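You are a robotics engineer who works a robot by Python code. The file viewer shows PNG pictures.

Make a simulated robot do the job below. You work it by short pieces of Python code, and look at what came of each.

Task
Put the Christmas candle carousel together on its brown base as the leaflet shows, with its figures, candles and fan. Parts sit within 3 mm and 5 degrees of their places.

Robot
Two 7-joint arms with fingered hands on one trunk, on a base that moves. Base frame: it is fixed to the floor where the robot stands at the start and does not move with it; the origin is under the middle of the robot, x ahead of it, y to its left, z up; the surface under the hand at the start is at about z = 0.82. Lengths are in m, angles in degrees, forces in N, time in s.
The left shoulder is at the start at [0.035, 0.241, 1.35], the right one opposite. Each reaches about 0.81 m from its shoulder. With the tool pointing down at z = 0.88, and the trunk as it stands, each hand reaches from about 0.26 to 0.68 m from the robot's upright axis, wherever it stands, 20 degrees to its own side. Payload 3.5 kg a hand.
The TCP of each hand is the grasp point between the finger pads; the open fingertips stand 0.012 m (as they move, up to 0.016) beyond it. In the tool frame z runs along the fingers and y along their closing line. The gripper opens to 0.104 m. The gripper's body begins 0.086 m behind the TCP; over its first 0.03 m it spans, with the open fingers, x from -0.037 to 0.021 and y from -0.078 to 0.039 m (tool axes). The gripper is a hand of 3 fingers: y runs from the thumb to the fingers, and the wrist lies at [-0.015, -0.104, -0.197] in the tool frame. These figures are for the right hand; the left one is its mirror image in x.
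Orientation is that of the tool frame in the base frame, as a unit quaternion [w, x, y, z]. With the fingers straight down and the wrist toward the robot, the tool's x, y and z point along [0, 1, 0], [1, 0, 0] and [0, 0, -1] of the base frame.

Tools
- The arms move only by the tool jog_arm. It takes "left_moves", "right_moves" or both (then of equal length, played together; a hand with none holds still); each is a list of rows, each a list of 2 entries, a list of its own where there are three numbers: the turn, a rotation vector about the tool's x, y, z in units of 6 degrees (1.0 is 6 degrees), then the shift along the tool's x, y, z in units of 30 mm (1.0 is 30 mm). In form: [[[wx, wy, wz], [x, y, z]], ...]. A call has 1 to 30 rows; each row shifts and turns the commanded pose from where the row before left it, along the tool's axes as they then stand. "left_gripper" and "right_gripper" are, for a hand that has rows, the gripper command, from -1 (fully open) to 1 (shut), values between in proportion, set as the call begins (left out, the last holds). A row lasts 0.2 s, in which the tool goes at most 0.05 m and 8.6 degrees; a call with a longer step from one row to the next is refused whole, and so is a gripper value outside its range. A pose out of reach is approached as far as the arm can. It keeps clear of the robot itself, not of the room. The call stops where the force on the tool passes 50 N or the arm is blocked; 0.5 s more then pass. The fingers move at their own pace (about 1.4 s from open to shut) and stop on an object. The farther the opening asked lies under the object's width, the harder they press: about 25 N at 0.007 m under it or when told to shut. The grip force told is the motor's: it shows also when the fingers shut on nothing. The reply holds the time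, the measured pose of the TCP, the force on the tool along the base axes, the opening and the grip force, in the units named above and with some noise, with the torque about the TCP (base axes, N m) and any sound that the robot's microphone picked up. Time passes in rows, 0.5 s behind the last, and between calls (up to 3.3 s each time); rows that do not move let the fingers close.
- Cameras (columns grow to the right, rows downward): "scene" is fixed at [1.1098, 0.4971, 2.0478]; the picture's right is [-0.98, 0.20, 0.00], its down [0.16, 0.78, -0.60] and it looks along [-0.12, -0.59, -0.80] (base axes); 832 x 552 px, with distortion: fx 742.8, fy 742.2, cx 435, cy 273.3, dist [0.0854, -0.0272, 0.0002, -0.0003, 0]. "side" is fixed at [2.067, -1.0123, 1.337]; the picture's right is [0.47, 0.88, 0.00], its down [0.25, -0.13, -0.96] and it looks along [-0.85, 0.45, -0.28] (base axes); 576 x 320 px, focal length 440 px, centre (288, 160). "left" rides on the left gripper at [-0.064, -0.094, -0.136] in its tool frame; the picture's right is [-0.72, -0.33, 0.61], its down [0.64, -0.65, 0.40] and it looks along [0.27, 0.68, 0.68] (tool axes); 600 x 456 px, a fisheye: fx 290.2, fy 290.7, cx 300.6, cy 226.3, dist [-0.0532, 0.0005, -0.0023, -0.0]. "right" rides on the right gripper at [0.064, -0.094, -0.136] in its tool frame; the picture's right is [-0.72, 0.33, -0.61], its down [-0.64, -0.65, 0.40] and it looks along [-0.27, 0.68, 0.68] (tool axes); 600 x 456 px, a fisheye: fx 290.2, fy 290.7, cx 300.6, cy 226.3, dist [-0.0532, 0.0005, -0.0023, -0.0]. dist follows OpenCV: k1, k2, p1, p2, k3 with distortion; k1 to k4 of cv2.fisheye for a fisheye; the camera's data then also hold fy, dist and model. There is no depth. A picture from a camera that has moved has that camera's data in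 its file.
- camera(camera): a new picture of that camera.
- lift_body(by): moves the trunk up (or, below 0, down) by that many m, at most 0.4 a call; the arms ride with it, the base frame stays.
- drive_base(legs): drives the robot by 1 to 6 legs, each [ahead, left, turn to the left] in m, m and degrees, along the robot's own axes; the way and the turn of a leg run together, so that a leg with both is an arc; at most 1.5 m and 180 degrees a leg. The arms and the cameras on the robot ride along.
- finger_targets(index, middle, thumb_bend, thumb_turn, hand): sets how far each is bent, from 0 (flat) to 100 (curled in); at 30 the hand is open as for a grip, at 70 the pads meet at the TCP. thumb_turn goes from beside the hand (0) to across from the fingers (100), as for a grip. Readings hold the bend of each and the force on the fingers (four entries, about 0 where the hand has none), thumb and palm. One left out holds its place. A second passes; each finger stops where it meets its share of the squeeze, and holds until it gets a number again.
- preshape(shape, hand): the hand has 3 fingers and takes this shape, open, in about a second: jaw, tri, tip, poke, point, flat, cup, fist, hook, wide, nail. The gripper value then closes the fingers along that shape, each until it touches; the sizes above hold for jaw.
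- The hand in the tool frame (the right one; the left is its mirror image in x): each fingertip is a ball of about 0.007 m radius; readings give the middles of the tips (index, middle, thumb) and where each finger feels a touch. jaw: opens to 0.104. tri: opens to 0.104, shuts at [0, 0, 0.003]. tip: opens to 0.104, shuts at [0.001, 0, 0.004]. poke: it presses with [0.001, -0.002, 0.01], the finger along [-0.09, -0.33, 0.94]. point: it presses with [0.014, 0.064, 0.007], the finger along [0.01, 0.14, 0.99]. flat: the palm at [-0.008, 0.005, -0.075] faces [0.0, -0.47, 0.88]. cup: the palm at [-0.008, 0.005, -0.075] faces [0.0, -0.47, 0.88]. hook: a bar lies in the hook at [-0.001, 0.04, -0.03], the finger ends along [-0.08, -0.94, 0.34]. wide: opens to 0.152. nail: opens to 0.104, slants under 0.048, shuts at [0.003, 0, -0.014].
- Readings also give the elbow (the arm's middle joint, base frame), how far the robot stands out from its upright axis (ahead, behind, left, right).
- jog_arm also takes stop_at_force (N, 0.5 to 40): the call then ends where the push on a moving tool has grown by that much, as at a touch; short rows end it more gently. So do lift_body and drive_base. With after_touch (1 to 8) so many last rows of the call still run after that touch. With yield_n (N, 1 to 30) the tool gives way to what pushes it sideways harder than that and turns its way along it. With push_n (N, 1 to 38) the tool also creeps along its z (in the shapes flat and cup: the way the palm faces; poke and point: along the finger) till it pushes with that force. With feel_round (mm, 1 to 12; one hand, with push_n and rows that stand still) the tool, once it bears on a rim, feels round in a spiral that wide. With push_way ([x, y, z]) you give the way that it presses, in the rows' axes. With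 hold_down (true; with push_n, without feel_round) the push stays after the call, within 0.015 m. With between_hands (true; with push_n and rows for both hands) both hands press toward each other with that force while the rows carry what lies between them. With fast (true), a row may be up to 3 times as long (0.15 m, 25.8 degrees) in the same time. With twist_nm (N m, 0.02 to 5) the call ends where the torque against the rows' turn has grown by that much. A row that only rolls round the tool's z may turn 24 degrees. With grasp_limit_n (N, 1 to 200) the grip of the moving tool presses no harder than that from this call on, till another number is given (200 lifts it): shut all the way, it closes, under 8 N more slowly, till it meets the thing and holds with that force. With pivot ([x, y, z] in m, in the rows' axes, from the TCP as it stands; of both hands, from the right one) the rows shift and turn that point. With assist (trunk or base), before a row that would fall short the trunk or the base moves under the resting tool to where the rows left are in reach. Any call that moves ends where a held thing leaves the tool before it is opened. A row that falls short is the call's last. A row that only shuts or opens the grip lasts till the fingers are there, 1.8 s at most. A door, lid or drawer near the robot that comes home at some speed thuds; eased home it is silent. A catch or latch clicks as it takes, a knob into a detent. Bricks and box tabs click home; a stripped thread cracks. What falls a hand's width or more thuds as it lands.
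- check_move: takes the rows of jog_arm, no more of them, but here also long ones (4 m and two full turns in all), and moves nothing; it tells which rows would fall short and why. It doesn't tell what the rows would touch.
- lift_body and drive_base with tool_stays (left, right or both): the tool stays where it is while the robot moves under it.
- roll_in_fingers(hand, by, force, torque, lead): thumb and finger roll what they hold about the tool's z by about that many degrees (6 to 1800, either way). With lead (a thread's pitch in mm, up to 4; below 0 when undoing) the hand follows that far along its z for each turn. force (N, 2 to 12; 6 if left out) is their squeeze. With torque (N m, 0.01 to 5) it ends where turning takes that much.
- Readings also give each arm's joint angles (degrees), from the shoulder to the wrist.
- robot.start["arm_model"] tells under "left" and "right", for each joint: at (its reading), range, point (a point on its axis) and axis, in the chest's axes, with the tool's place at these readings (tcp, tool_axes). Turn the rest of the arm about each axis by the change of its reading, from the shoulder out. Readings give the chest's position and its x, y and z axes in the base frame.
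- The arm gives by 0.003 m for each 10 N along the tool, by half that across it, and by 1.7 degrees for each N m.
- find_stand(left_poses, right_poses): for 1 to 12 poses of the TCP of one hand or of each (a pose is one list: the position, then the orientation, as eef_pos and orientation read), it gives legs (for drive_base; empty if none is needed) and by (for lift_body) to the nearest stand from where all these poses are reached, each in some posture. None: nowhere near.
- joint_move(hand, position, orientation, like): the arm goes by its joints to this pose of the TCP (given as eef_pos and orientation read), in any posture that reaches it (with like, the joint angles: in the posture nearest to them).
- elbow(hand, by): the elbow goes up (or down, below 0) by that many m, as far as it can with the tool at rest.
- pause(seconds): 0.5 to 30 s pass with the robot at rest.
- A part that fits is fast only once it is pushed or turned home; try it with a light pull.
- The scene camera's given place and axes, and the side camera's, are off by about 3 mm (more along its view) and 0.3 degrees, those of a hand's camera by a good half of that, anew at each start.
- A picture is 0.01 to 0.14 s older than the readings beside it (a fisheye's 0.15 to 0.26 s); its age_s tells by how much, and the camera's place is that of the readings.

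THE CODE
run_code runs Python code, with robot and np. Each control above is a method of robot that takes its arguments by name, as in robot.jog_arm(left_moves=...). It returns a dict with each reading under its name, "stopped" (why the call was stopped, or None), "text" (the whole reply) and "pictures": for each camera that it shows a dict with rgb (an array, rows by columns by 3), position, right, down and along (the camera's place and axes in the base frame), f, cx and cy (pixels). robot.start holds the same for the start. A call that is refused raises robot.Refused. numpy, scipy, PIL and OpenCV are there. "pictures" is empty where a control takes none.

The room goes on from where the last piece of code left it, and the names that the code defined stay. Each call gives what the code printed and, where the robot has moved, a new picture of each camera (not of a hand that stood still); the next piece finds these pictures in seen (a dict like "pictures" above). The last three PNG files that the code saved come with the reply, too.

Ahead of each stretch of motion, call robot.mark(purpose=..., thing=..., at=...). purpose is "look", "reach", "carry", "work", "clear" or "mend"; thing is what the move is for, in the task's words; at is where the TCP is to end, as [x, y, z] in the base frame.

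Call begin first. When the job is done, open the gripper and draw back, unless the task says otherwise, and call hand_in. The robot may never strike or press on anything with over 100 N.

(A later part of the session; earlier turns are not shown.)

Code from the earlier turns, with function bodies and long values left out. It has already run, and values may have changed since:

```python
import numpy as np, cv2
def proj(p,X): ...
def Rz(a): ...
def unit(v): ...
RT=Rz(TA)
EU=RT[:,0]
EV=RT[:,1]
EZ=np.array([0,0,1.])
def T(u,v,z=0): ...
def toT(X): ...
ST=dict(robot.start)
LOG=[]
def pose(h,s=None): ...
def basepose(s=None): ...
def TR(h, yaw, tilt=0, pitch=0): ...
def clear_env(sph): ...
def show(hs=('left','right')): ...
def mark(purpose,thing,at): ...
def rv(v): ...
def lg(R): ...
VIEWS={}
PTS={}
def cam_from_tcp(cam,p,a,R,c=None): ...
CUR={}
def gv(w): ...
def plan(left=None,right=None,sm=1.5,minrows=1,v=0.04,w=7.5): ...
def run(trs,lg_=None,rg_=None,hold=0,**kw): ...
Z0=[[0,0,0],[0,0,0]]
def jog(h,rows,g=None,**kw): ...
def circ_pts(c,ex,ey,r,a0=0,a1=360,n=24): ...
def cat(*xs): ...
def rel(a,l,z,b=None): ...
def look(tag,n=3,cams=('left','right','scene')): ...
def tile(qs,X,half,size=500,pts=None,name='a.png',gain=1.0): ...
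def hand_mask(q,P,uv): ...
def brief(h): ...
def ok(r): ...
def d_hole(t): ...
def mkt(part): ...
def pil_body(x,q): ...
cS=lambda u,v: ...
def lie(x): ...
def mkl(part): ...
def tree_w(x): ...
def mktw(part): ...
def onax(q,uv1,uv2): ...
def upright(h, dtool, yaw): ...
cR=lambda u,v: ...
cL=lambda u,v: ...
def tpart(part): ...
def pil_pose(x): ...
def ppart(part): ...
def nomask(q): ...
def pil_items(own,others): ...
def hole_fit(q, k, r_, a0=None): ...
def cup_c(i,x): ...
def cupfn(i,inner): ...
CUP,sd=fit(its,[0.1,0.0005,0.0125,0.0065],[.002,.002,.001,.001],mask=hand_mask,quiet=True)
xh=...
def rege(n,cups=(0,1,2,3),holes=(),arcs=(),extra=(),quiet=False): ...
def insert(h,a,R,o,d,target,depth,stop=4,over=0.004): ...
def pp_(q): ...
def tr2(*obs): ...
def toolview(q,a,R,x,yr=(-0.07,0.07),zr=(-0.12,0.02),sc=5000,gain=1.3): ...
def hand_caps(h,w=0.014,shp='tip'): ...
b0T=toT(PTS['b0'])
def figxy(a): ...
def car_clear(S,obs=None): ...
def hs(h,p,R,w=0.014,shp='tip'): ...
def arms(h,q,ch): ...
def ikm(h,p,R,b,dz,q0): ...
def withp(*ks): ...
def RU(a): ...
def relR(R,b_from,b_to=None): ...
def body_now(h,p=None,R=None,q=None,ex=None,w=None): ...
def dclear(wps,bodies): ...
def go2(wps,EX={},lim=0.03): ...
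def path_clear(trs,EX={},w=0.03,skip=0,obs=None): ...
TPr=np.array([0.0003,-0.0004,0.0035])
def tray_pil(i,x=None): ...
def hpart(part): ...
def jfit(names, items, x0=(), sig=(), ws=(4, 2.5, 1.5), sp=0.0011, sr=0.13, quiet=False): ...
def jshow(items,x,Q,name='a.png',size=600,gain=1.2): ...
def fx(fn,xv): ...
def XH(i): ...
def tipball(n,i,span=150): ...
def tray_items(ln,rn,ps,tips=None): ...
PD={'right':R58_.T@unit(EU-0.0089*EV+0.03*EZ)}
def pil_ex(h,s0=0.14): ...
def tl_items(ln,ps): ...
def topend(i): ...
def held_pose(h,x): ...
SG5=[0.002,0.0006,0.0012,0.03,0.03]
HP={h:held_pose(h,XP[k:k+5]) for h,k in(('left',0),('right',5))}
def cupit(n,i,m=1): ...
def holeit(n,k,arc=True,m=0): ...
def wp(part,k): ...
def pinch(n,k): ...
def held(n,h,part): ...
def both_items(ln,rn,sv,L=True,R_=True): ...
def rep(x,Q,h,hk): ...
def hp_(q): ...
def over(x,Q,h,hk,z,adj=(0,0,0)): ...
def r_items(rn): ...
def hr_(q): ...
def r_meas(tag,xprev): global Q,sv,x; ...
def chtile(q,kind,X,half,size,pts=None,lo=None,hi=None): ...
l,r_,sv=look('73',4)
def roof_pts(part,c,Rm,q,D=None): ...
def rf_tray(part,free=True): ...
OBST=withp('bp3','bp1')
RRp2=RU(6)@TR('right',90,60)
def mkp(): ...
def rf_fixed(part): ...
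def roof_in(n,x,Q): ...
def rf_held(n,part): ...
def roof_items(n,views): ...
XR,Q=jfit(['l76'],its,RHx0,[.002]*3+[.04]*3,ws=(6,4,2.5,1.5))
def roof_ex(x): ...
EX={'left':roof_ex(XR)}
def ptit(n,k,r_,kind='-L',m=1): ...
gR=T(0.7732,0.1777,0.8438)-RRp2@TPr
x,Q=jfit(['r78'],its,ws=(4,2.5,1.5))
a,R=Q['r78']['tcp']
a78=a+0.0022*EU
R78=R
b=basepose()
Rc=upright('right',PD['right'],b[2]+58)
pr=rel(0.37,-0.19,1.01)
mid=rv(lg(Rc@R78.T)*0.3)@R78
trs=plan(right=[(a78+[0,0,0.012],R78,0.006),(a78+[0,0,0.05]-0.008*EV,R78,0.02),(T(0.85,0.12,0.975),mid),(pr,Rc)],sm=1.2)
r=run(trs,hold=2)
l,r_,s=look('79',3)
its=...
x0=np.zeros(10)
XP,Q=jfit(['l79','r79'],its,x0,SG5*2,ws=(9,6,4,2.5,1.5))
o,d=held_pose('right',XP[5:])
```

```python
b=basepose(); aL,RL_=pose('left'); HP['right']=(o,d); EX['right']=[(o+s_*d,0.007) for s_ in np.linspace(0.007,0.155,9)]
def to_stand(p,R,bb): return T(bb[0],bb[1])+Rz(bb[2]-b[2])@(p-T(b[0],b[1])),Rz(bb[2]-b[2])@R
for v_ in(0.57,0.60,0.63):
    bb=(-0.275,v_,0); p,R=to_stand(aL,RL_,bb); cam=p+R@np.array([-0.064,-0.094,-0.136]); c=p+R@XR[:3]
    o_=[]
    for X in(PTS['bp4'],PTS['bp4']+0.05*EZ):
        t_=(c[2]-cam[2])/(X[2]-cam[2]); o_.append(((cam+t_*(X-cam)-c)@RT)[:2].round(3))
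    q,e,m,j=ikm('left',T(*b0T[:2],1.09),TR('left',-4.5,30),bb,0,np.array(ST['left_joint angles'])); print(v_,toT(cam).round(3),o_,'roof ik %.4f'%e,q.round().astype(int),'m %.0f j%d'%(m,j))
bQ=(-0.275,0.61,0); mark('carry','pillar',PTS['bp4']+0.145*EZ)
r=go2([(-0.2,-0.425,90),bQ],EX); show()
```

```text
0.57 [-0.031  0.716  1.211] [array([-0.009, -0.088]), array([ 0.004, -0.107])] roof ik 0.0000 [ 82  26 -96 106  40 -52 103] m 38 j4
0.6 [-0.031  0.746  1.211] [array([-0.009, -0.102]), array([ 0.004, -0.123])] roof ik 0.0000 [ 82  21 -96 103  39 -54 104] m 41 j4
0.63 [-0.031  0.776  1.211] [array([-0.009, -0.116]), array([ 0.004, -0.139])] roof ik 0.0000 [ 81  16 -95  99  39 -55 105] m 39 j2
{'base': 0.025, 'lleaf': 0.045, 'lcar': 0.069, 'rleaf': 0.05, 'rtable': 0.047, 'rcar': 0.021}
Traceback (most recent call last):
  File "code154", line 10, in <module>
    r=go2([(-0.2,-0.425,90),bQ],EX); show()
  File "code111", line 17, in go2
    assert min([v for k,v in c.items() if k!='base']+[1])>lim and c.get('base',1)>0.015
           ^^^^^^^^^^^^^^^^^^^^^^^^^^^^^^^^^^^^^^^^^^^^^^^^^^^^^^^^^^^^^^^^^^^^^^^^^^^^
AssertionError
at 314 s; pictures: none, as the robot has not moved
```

```python
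bQ=(-0.275,0.595,0)
r=go2([(-0.2,-0.425,90),bQ],EX,lim=0.018); show()
RpR=upright('right',HP['right'][1],62); pR=PTS['bp4']+0.005*EZ-RpR@HP['right'][0]
trs=plan(right=[(pR+[0,0,0.012],RpR,0.02),(pR,RpR,0.008)]); OB=dict(OBST); OB.pop('base'); path_clear(trs,EX,0.012,obs=OB)
```

```text
{'base': 0.025, 'lleaf': 0.045, 'lcar': 0.061, 'rleaf': 0.05, 'rtable': 0.047, 'rcar': 0.029}
{'cut short': 'leg 2'}
base [-0.286  0.597  0.5  ]
t 324.9 stop None base [-0.286  0.597  0.5  ] chest z 1.352
left [0.0513 0.7162 1.061 ] y [ 0.987 -0.16   0.001] z [-0.08  -0.493 -0.867] w 0.0193 g 11.0 F [ 0.1  0.  -1.6] q [  75   66 -105  141   23  -44  100]
right [0.0883 0.408  1.0092] y [0.52  0.854 0.   ] z [ 0.403 -0.245 -0.882] w 0.0093 g 6.3 F [-0.1  0.4 -0.1] q [ 10  51 -38 137  20 -64  -6]
right ik 0.0000 margin 7 j4 [ 21  38 -44 124  22 -63 -13] table:48 table:48 table:47 table:47 disc:39 disc:26 disc:24 disc:24
hands 0.122
at 325 s; pictures: scene, right, left, side
```

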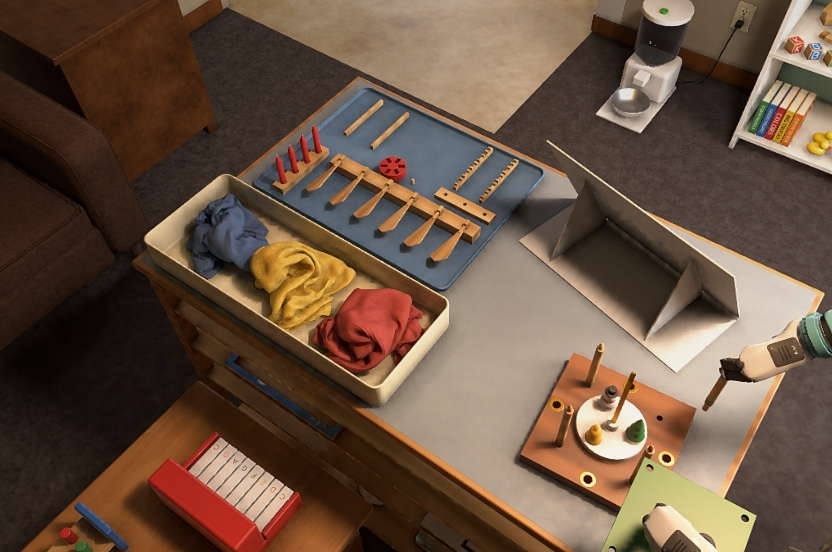

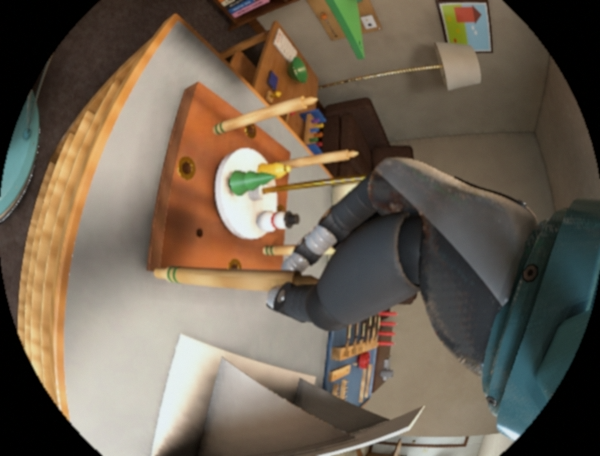

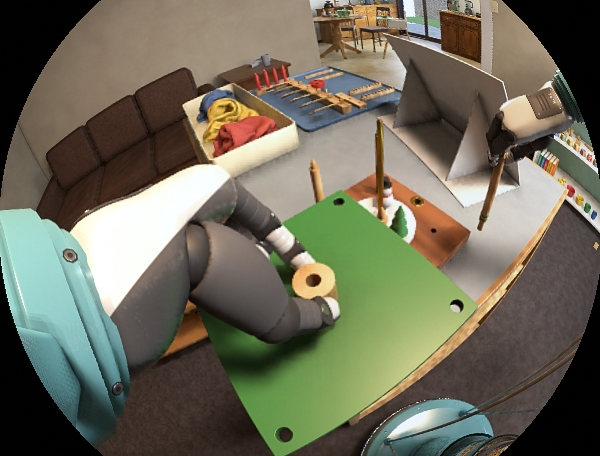

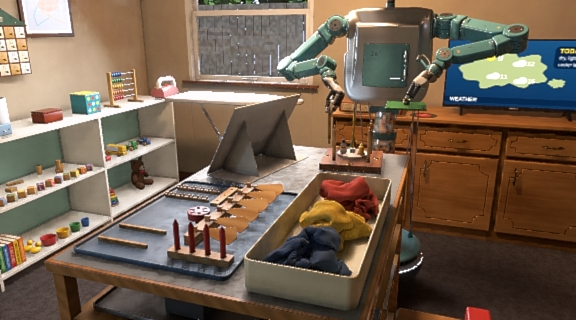

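```python
r=run(trs,hold=2); ok(r); brief('right')
def meas4(tag,xprev,ws=(6,4,2.5,1.5)):
    global x,Q,sv
    l,r_,sv=look(tag,4); rn,ln='r'+tag,'l'+tag
    its=[cupit(rn,1),cupit(rn,2),cupit(rn,3),holeit(rn,'bp4')]+[(rn,'col',held(rn,'right',p_),1) for p_ in('ten','low','up')]+[(rn,'GR',held(rn,'right','rings'),0)]
    its+=[cupit(ln,3,0),(ln,'col',lambda x,q,Q:cat(base_edge(3),base_edge(2)),0)]+[(ln,'col',held(rn,'right',p_),0) for p_ in('ten','low','up')]+[(ln,'GR',held(rn,'right','rings'),0)]
    if not BE: its.pop(9)
    x0=xprev.copy(); x0[6:8]=0
    x,Q=jfit([ln,rn],its,x0,SG5+[0.001,0.0005,0.0008,0.03,0.03],ws=ws); a,R,ot,dt_=rep(x,Q,'right','bp4'); CUR['right']=(a,R)
    f=lambda q:np.vstack([held(rn,'right',p_)(x,q,Q)[0] for p_ in('ten','rings','end','low')]+[circ_pts(PTS['bp4'],EU,EV,xh[0],0,360,20)[0],circ_pts(cup_c(3,CUP),EU,EV,CUP[2],0,360,24)[0]])
    tile([Q[rn],Q[ln],sv],PTS['bp4']+0.015*EZ,0.03,600,f,'b.png',1.3); return a,R,a+R@ot-PTS['bp4']
BE=False
a,R,e=meas4('80',XP); X80=x
```

```text
right miss mm [-0.6 -0.3  1.1] deg [-0.1 -0.1 -0.3]
right w 0.0085 g 6.4 ff [8.0, 0.1, 0.0, 0.0, 8.2, 0.1] tips [[0.0006, 0.0099, 0.004], [-0.0077, -0.0023, -0.0589], [0.0005, -0.0139, 0.0024]] touch [[0.0008, 0.0059, 0.0047], None, [0.0001, -0.0082, 0.0039]] F [-0.1 -0.1 -0.2]
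jfit ['19/24', '21/24', '24/24', '11/14', '12/20', '31/34', '27/32', '19/24', '18/24', '10/20', '29/34', '29/32', '12/24']
  l80 [-0.   0.7 -0.1] [ 0.08  0.02 -0.07] sd [0.7 0.9 0.9]
  r80 [-1.2  0.4 -1.4] [-0.01 -0.04  0.02] sd [0.3 0.3 0.3]
  x [ 0.      0.      0.      0.      0.     -0.0005 -0.0004  0.0002  0.0081 -0.0053] sd [0.002  0.0006 0.0012 0.03   0.03   0.0005 0.0003 0.0003 0.0026 0.0035]
right foot-hole [0.0013 0.0018 0.003 ] lean [-0.5 -0.8] tool [ 0.066  -0.0019  0.1263] [-0.472  0.007 -0.882]
tile r80 (np.int64(131), np.int64(240)) 9.091
tile l80 (np.int64(418), np.int64(207)) 17.647
tile s80 (np.int64(643), np.int64(396)) 16.667
at 327 s; pictures: scene, right, side, b.png
```

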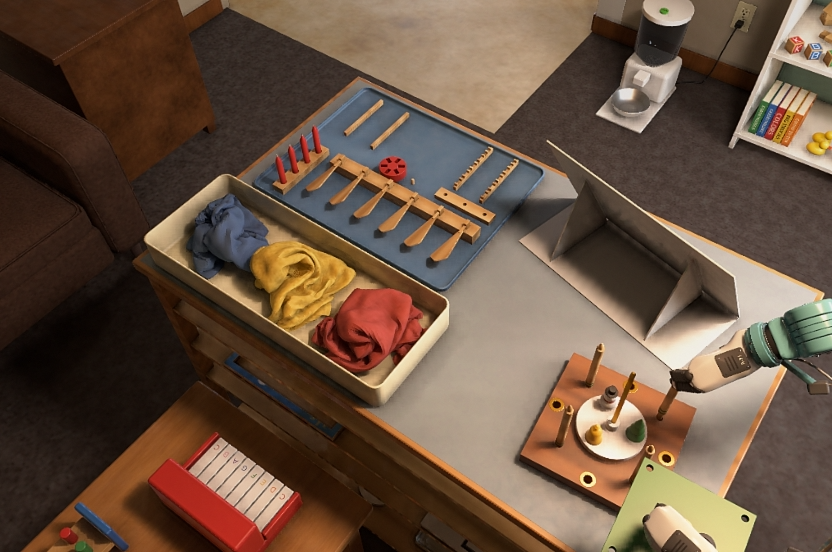

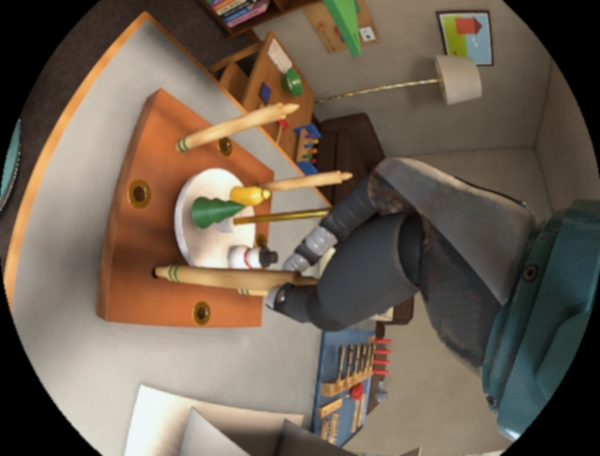

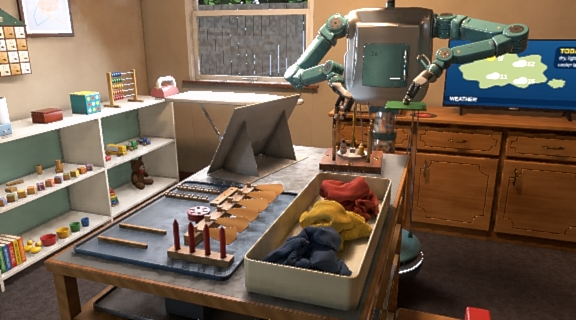

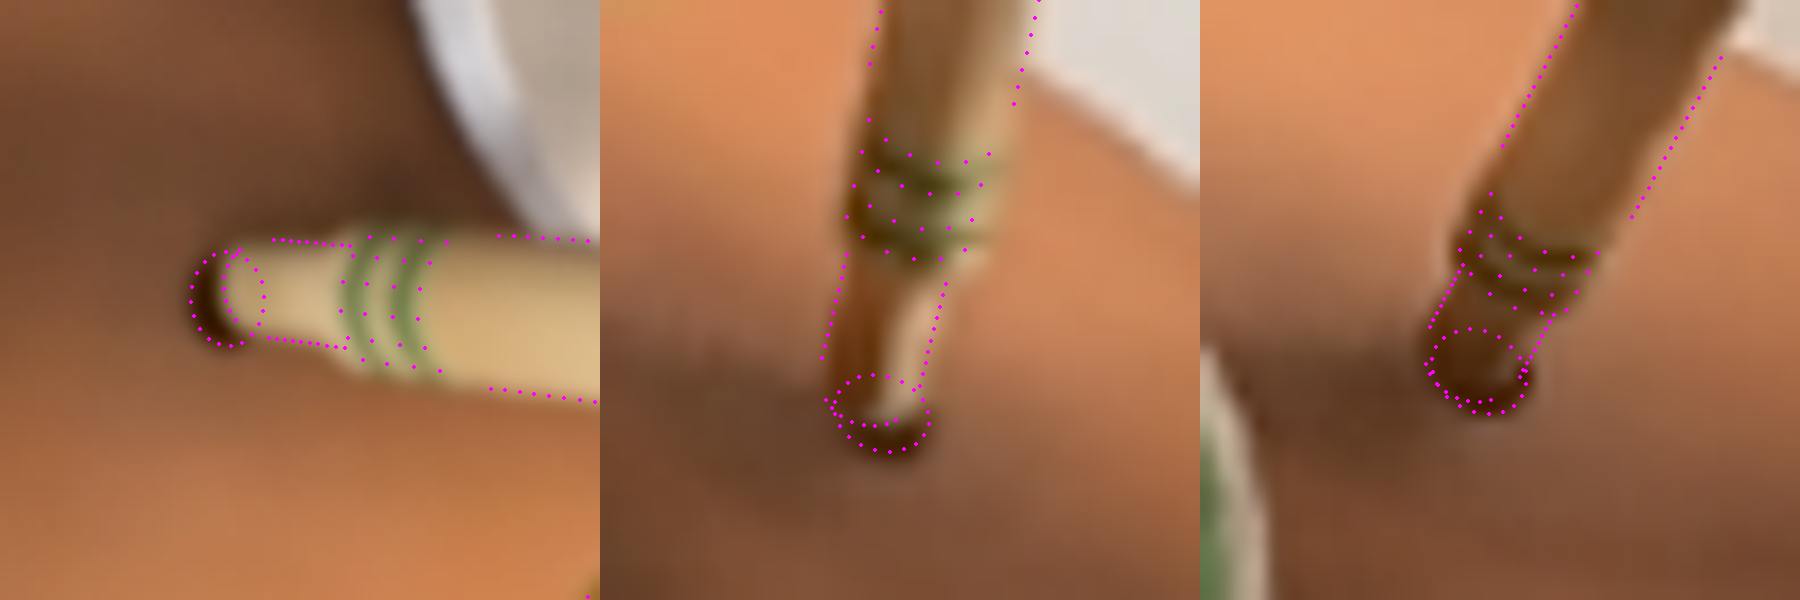

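```python
r=run(plan(right=[(a-e+0.001*EZ,R,0.0015)],sm=0.7),hold=2); ok(r); brief('right')
a,R,e=meas4('81',X80,(4,2.5,1.5)); X81=x
def sink(h,a,R,e,depth=0.0245,stop=1.8):
    CUR[h]=(a,R); p0=a-e
    r=run(plan(**{h:[(p0+min(e[2],0.0005)*EZ,R,0.001),(p0-0.003*EZ,R,0.001),(p0-depth*EZ,R,0.004)]},sm=0.7),hold=1,stop_at_force=stop); brief(h); return r
if np.linalg.norm(e[:2])<1.3e-3: r=sink('right',a,R,e)
```

```text
right miss mm [ 1.2 -0.7  0.7] deg [-0.1  0.  -0. ]
right w 0.0082 g 4.2 ff [3.0, 0.0, 0.0, 0.0, 3.0, 0.0] tips [[0.0008, 0.0108, 0.0039], [-0.0077, -0.0033, -0.056], [0.0005, -0.0139, 0.0024]] touch [[0.0014, 0.0061, 0.0039], None, [0.0009, -0.0079, 0.0034]] F [-0.2  0.  -0.2]
jfit ['18/24', '24/24', '22/24', '3/14', '18/20', '28/34', '26/32', '19/24', '19/24', '10/20', '30/34', '24/32', '9/24']
  l81 [-0.1  1.  -0.3] [ 0.11  0.01 -0.05] sd [0.7 0.9 0.9]
  r81 [-0.8 -0.6 -0.6] [-0.02 -0.01 -0.01] sd [0.3 0.3 0.3]
  x [ 0.      0.      0.      0.      0.      0.0002 -0.0007 -0.0001  0.0144  0.0007] sd [0.002  0.0006 0.0012 0.03   0.03   0.0005 0.0003 0.0003 0.0027 0.0036]
right foot-hole [ 0.0008 -0.0019  0.0003] lean [-0.6 -0.3] tool [ 0.0654 -0.0031  0.1275] [-0.467  0.014 -0.884]
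tile r81 (np.int64(134), np.int64(238)) 9.091
tile l81 (np.int64(418), np.int64(207)) 17.647
tile s81 (np.int64(643), np.int64(396)) 16.667
at 329 s; pictures: scene, side, b.png
```

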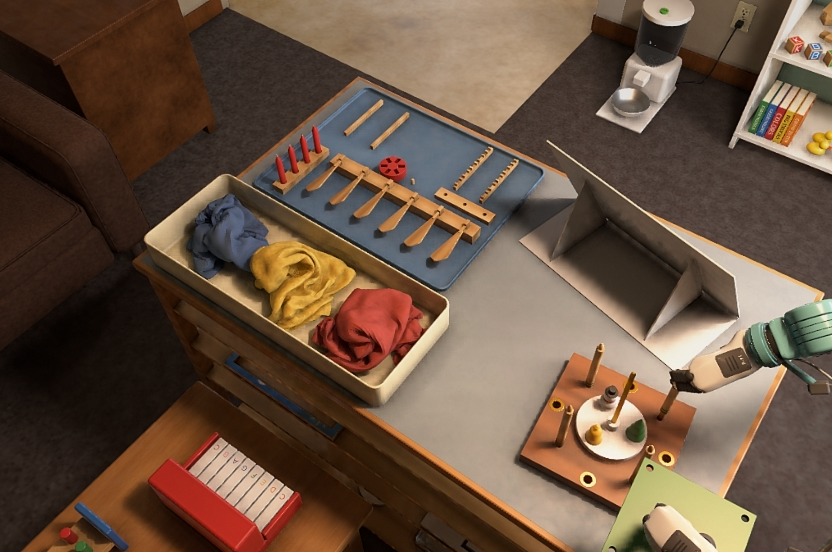

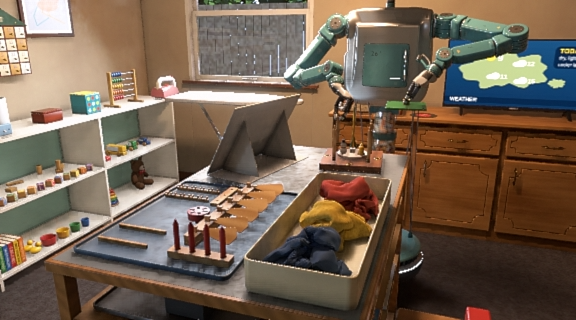

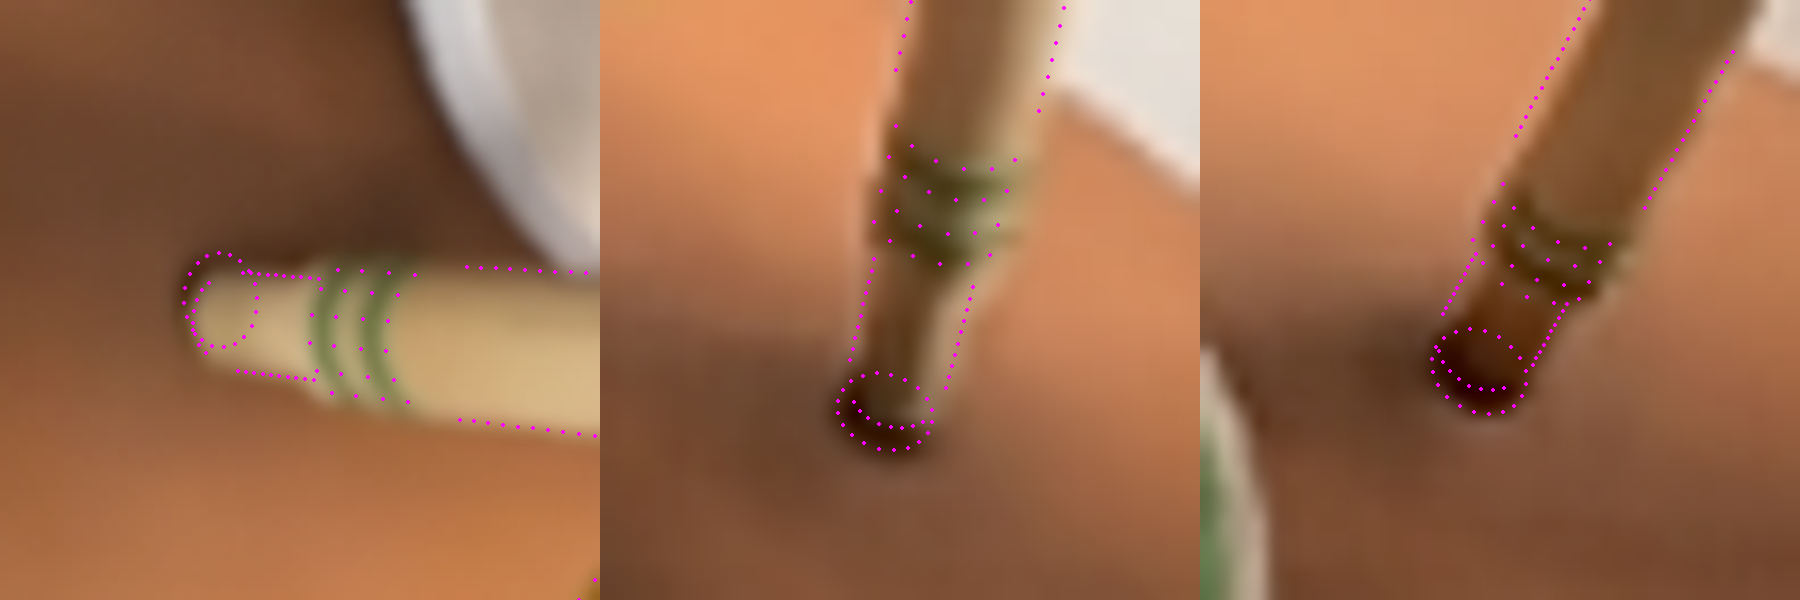

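```python
c=a+R@TPr
f=lambda q:np.vstack([held('r81','right',p_)(x,q,Q)[0] for p_ in('pin','up')]+[tipball('r81',i,300)(x,q,Q)[0] for i in(0,2)])
tile([Q['r81'],Q['l81'],sv],c,0.028,600,f,'b.png',1.5)
for e_ in LOG[-8:]: print(e_['clock'],e_['right_gripper_width'],e_['right_finger_force'],e_['right_bend'],e_['right_finger forces'],'|',e_['left_gripper_width'],e_['left_finger_force'],e_['left_bend'])
```

```text
tile r81 (np.int64(243), np.int64(236)) 6.818
tile l81 (np.int64(429), np.int64(141)) 15.789
tile s81 (np.int64(662), np.int64(359)) 15.789
305.5 0.0174 0.0 [62.0, 93.0, 64.0, 100.0] [0.1, 0.0, 0.0, 0.1, 0.0, 0.0] | 0.0202 13.4 [62.0, 100.0, 62.0, 100.0]
307.9 0.0213 0.0 [62.0, 93.0, 61.0, 100.0] [0.0, 0.0, 0.1, 0.0, 0.0, 0.0] | 0.0202 13.5 [62.0, 100.0, 62.0, 100.0]
308.6 0.0213 0.1 [62.0, 93.0, 61.0, 100.0] [0.1, 0.1, 0.0, 0.0, 0.0, 0.1] | 0.0202 14.2 [62.0, 100.0, 62.0, 100.0]
309.8 0.0107 13.1 [67.0, 96.0, 65.0, 100.0] [11.8, 0.0, 0.1, 0.1, 11.7, 0.0] | 0.0198 13.2 [63.0, 100.0, 62.0, 100.0]
314.2 0.0101 10.4 [67.0, 100.0, 65.0, 100.0] [9.8, 0.0, 0.0, 0.0, 9.7, 0.0] | 0.0193 11.4 [62.0, 100.0, 62.0, 100.0]
324.9 0.0093 6.3 [67.0, 100.0, 66.0, 100.0] [6.7, 0.0, 0.1, 0.0, 6.8, 0.0] | 0.0193 11.0 [63.0, 100.0, 62.0, 100.0]
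327.2 0.0085 6.4 [67.0, 100.0, 66.0, 100.0] [8.0, 0.1, 0.0, 0.0, 8.2, 0.1] | 0.0193 11.1 [63.0, 100.0, 62.0, 100.0]
328.8 0.0082 4.2 [66.0, 99.0, 66.0, 100.0] [3.0, 0.0, 0.0, 0.0, 3.0, 0.0] | 0.0193 11.4 [63.0, 100.0, 62.0, 100.0]
at 329 s; pictures: b.png
```

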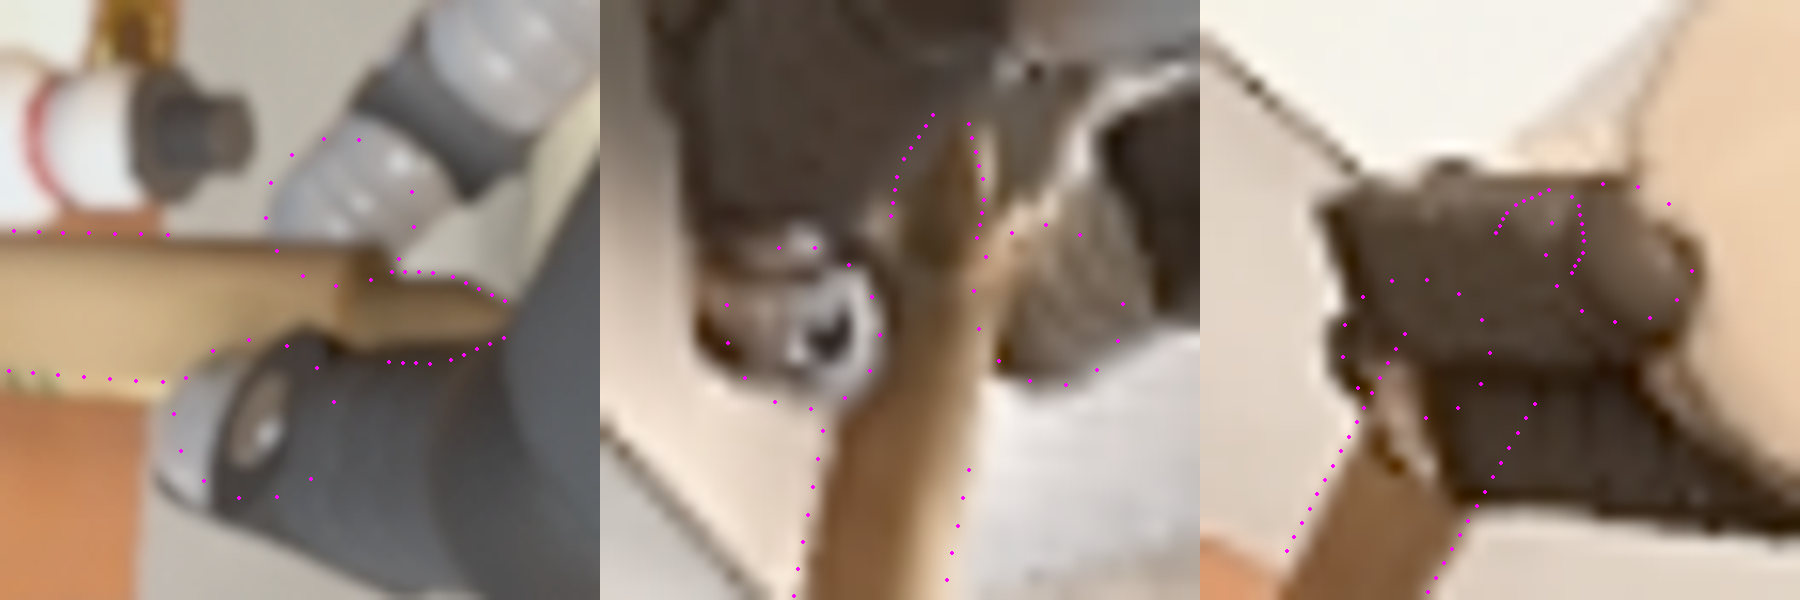

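```python
CUR['right']=(a,R)
r=run(plan(right=[(a-0.0004*EU+0.0016*EV+0.0005*EZ,R,0.0015)],sm=0.7),hold=1); ok(r); brief('right')
a,R,e=meas4('82',X81,(4,2.5,1.5)); X82=x
if np.linalg.norm(e[:2])<1.4e-3: r=sink('right',a,R,e,stop=1.5)
```

```text
right miss mm [ 0.7 -0.5  1.2] deg [-0.  0. -0.]
right w 0.0065 g 1.7 ff [3.4, 0.0, 0.0, 0.1, 3.4, 0.0] tips [[0.0005, 0.0116, 0.0044], [-0.0082, -0.0028, -0.0548], [0.0005, -0.0139, 0.0024]] touch [[0.0007, 0.0054, 0.0034], None, [0.0007, -0.0088, 0.0043]] F [1.5 0.3 0.1]
jfit ['18/24', '22/24', '22/24', '5/14', '18/20', '26/34', '23/32', '18/24', '19/24', '10/20', '29/34', '23/32', '7/24']
  l82 [-0.2  1.  -0.3] [ 0.1   0.   -0.04] sd [0.7 0.9 0.9]
  r82 [-1.4  0.2 -1.1] [-0.   -0.03  0.02] sd [0.3 0.3 0.3]
  x [ 0.      0.      0.      0.      0.      0.001  -0.0007  0.0001  0.0423  0.0043] sd [0.002  0.0006 0.0012 0.03   0.03   0.0005 0.0003 0.0003 0.0028 0.0036]
right foot-hole [-0.0015 -0.0043  0.0003] lean [-0.1  1.2] tool [ 0.0653 -0.0071  0.1283] [-0.463  0.041 -0.885]
tile r82 (np.int64(134), np.int64(240)) 9.091
tile l82 (np.int64(418), np.int64(207)) 17.647
tile s82 (np.int64(643), np.int64(396)) 16.667
at 330 s; pictures: scene, side, b.png
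```

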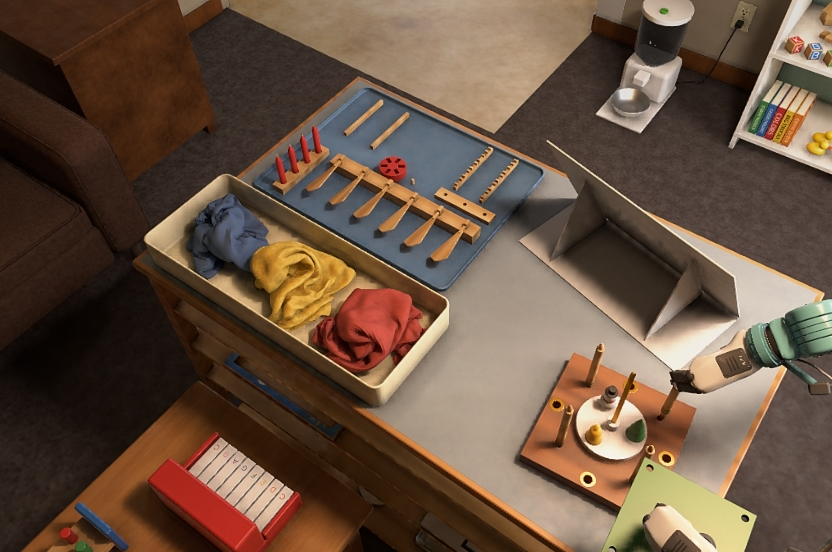

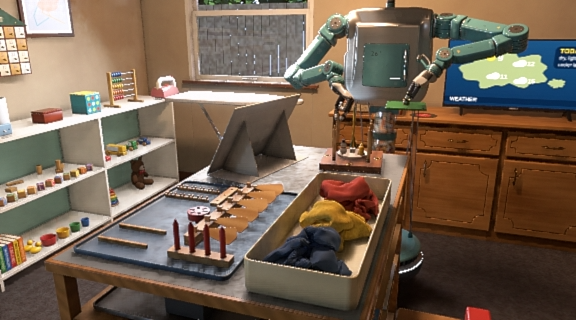

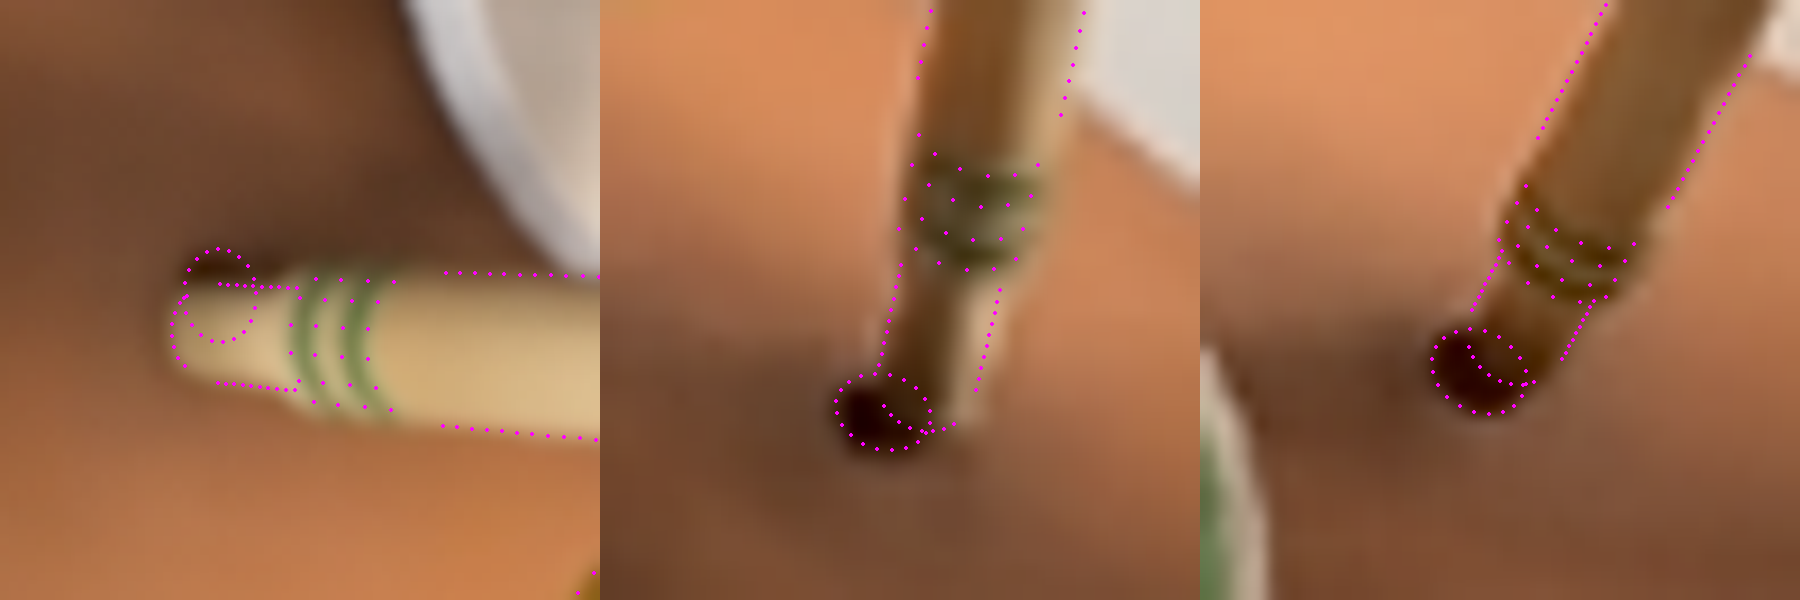

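```python
mark('mend','pillar',a-e)
r=jog('right',[Z0],1.0,grasp_limit_n=10); brief('right'); ok(r)
CUR['right']=(a,R)
r=run(plan(right=[(a+0.0018*EZ,R,0.002),(a-0.8*e*[1,1,0]+0.0018*EZ,R,0.002)],sm=0.7),hold=2); ok(r); brief('right')
a,R,e=meas4('83',X82,(6,4,2.5,1.5)); X83=x
if np.linalg.norm(e[:2])<1.3e-3: r=sink('right',a,R,e,stop=1.5)
```

```text
right w 0.0059 g 10.0 ff [9.9, 0.1, 0.0, 0.0, 9.8, 0.1] tips [[0.0016, 0.0096, 0.004], [-0.0092, -0.0028, -0.0561], [-0.0002, -0.0136, 0.0026]] touch [[0.0007, 0.0061, 0.0038], None, [0.0, -0.0082, 0.0034]] F [-0.1  0.  -0.1]
right miss mm [ 1.2 -0.1  0.2] deg [-0.1  0.   0. ]
right w 0.0059 g 10.4 ff [9.9, 0.0, 0.1, 0.0, 9.9, 0.0] tips [[0.0016, 0.0096, 0.004], [-0.0092, -0.0026, -0.059], [-0.0002, -0.0136, 0.0026]] touch [[0.0003, 0.0057, 0.0041], None, [0.0, -0.0082, 0.0033]] F [ 0.  -0.1 -0.1]
jfit ['18/24', '23/24', '20/24', '9/14', '11/20', '28/34', '30/32', '20/24', '19/24', '10/20', '27/34', '28/32', '8/24']
  l83 [ 0.1  0.9 -0.3] [ 0.1   0.03 -0.05] sd [0.7 0.9 0.9]
  r83 [-0.8  0.3 -0.9] [-0.01 -0.02 -0.02] sd [0.3 0.3 0.3]
  x [ 0.      0.      0.      0.      0.      0.0008 -0.0004 -0.0002  0.0388  0.0098] sd [0.002  0.0006 0.0012 0.03   0.03   0.0005 0.0003 0.0003 0.0027 0.0035]
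right foot-hole [ 0.0015 -0.0004  0.0016] lean [-0.4  1.2] tool [ 0.0643 -0.0063  0.1286] [-0.458  0.038 -0.888]
tile r83 (np.int64(131), np.int64(243)) 9.091
tile l83 (np.int64(418), np.int64(207)) 17.647
tile s83 (np.int64(643), np.int64(396)) 16.667
at 332 s; pictures: scene, right, side, b.png
```

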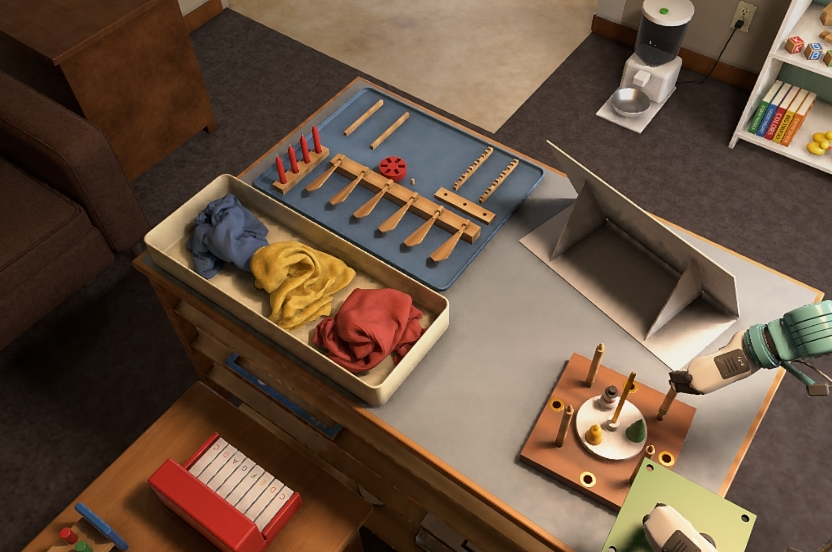

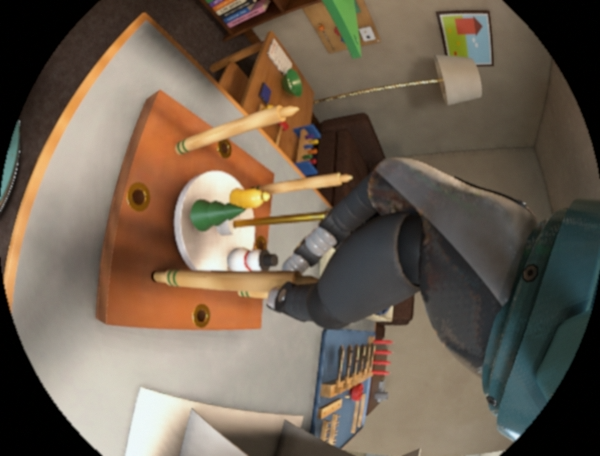

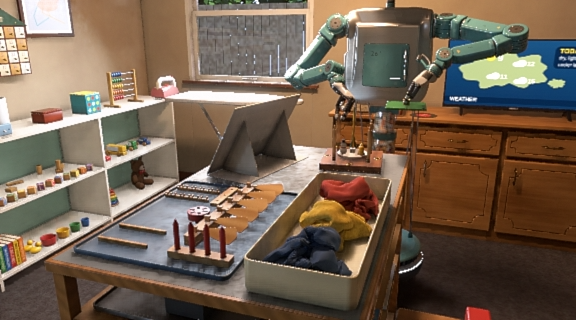

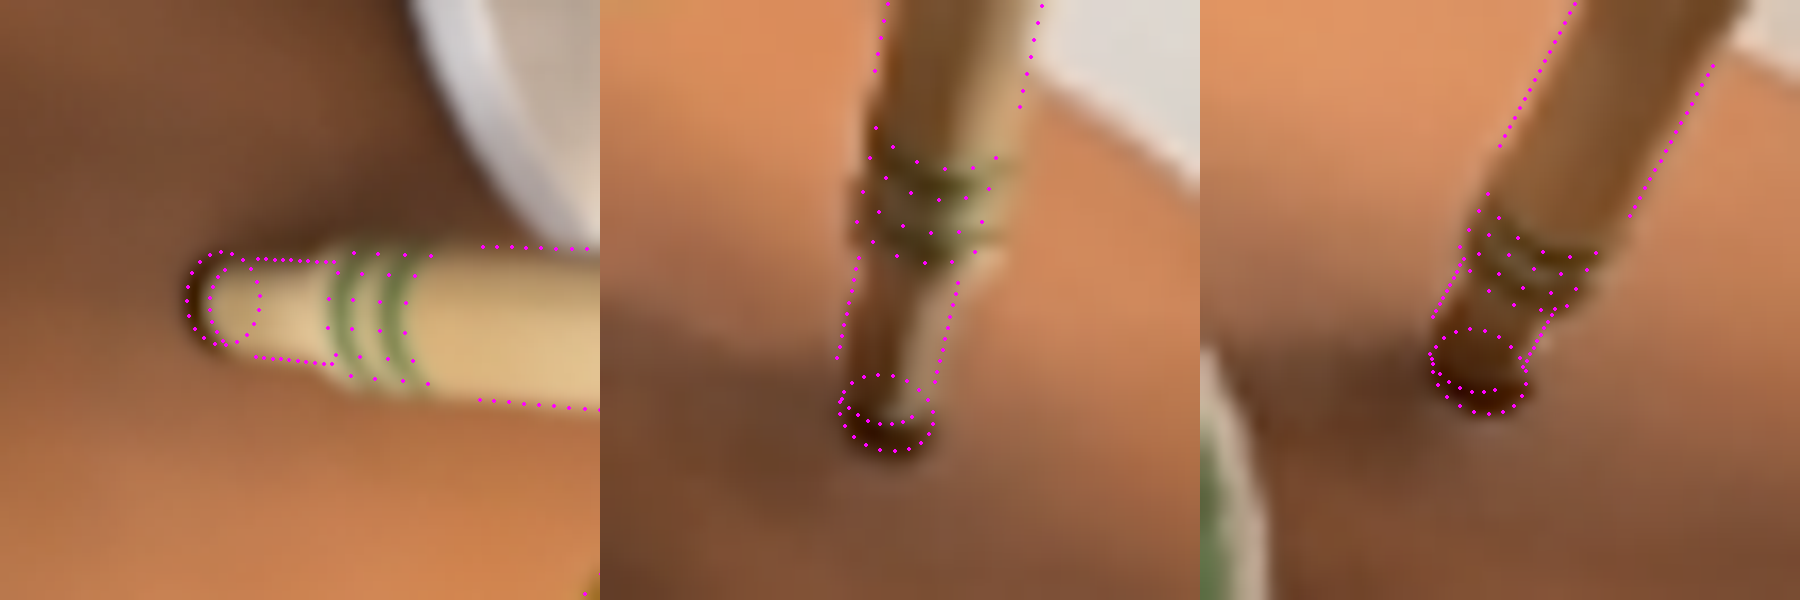

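```python
mark('carry','pillar',a-e-0.022*EZ)
r=sink('right',a,R,e-0.0001*EU-0.0001*EV,stop=1.8)
a,R,e=meas4('84',X83,(4,2.5,1.5)); X84=x
```

```text
right miss mm [ 0.4 -2.   2.3] deg [-0.  -0.  -0.1]
STOPPED stopped in row 13 (right hand): the force on the tool changed by as much as was asked; the
right w 0.0073 g 10.1 ff [9.9, 0.1, 0.1, 0.0, 10.5, 0.0] tips [[0.0016, 0.0096, 0.004], [-0.0092, -0.0026, -0.059], [-0.0002, -0.0136, 0.0026]] touch [[0.0014, 0.0051, 0.0037], None, [0.0005, -0.008, 0.002]] F [-0.3 -0.4  1.3]
jfit ['19/24', '24/24', '23/24', '10/14', '5/20', '25/34', '31/32', '17/24', '18/24', '5/20', '17/34', '25/32', '7/24']
  l84 [-0.1  1.  -0.6] [ 0.08  0.05 -0.03] sd [0.7 0.9 0.9]
  r84 [-0.5  0.7 -0.7] [-0.01 -0.04  0.01] sd [0.2 0.3 0.3]
  x [ 0.      0.      0.      0.      0.      0.0008 -0.0002 -0.0003  0.0431  0.0174] sd [0.002  0.0006 0.0012 0.03   0.03   0.0005 0.0003 0.0003 0.003  0.0039]
right foot-hole [ 0.0007 -0.0011 -0.0228] lean [-0.7  1.6] tool [ 0.0633 -0.0066  0.1291] [-0.451  0.042 -0.891]
tile r84 (np.int64(146), np.int64(244)) 8.571
tile l84 (np.int64(418), np.int64(207)) 17.647
tile s84 (np.int64(643), np.int64(396)) 16.667
at 335 s; pictures: scene, right, side, b.png
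```

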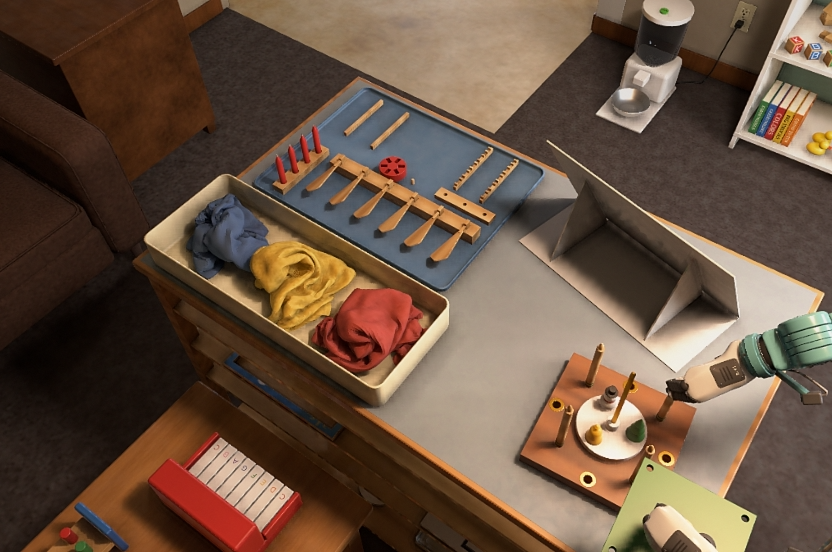

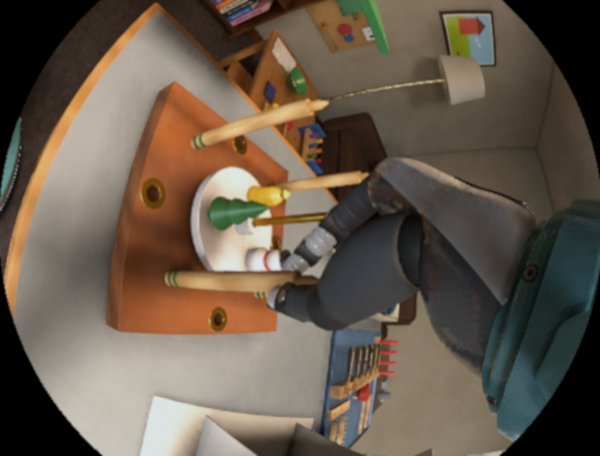

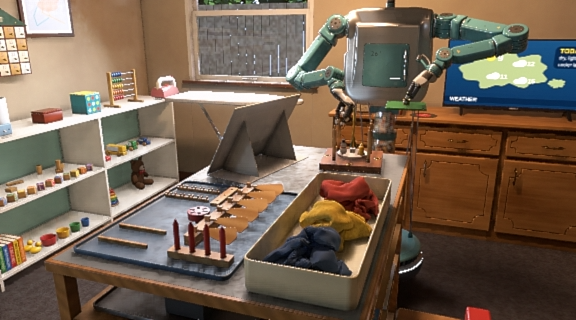

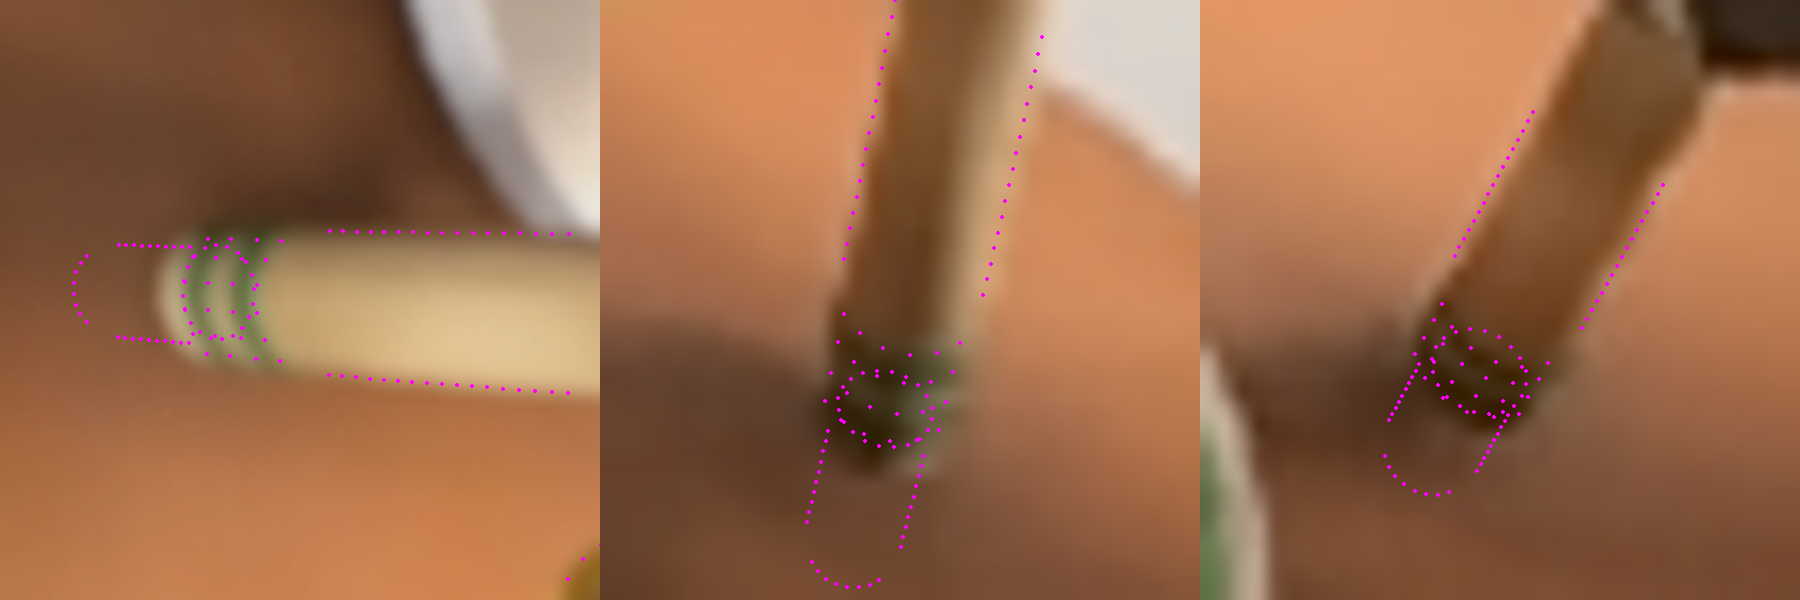

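```python
OBST=withp('bp3','bp1','bp4'); a84,R84=Q['r84']['tcp']
def vis(h,p,R,X,w=0.02):
    q=cam_from_tcp(h,VIEWS[h[0]+'84']['p'],p,R); uv=proj(q,X); m=hand_mask(dict(q,tcp=(p,R),hand=h,tips=np.array([[0,w/2+.007,.004],[0,0,-.05],[0,-w/2-.007,.003]])),X,None); return toT(q['position']).round(3),uv.round().astype(int).tolist(),m.astype(int)
X=np.array([T(*b0T[:2],1.05)]+[T(*toT(PTS[k])[:2],0.985) for k in('bp1','bp2','bp3','bp4')]+[cup_c(i,CUP) for i in(2,3)])
for p,yw,tl,pt in(((0.11,0.37,0.93),10,25,35),((0.12,0.36,0.92),10,25,50),((0.11,0.37,0.92),0,45,45),((0.10,0.38,0.92),20,30,50)):
    R=Rz(yw)@rv(-EV*np.radians(pt))@TR('right',0,tl); p=T(*p); q,e,m,j=ikm('right',p,R,basepose(),0,np.array(ST['right_joint angles'])); S_=body_now('right',p,R,q); c=car_clear(S_); c.update(clear_env([(x_[:3],x_[3]) for x_ in S_]))
    print(yw,tl,pt,'%.4f'%e,q.round().astype(int),'m %.0f'%m,{k:round(v,3) for k,v in c.items() if v<0.06},vis('right',p,R,X))
```

```text
10 25 35 0.0000 [-12  51 -28 103  41  10  17] m 41 {'leaf': np.float64(0.058)} (array([-0.051,  0.342,  0.997]), [[231, 81], [277, 161], [193, 128], [129, 110], [231, 149], [111, 267], [241, 287]], array([1, 1, 1, 1, 1, 1, 1]))
10 25 50 0.0000 [ -7  47 -35  87  32  35  20] m 57 {'leaf': np.float64(0.057)} (array([-0.053,  0.33 ,  0.942]), [[221, 102], [258, 185], [178, 152], [124, 114], [221, 148], [86, 260], [218, 304]], array([1, 1, 1, 1, 1, 1, 1]))
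0 45 45 0.0000 [ -1  49 -44  82  31  42  38] m 62 {'leaf': np.float64(0.058)} (array([-0.057,  0.32 ,  0.951]), [[208, 126], [265, 194], [182, 183], [119, 163], [218, 172], [119, 309], [255, 318]], array([1, 1, 1, 1, 1, 1, 1]))
20 30 50 0.0000 [  5  52 -51  81  25  45  34] m 63 {} (array([-0.06 ,  0.309,  0.942]), [[262, 134], [306, 210], [228, 184], [171, 151], [263, 177], [141, 284], [271, 324]], array([1, 1, 1, 1, 1, 1, 1]))
at 335 s; pictures: none, as the robot has not moved
```

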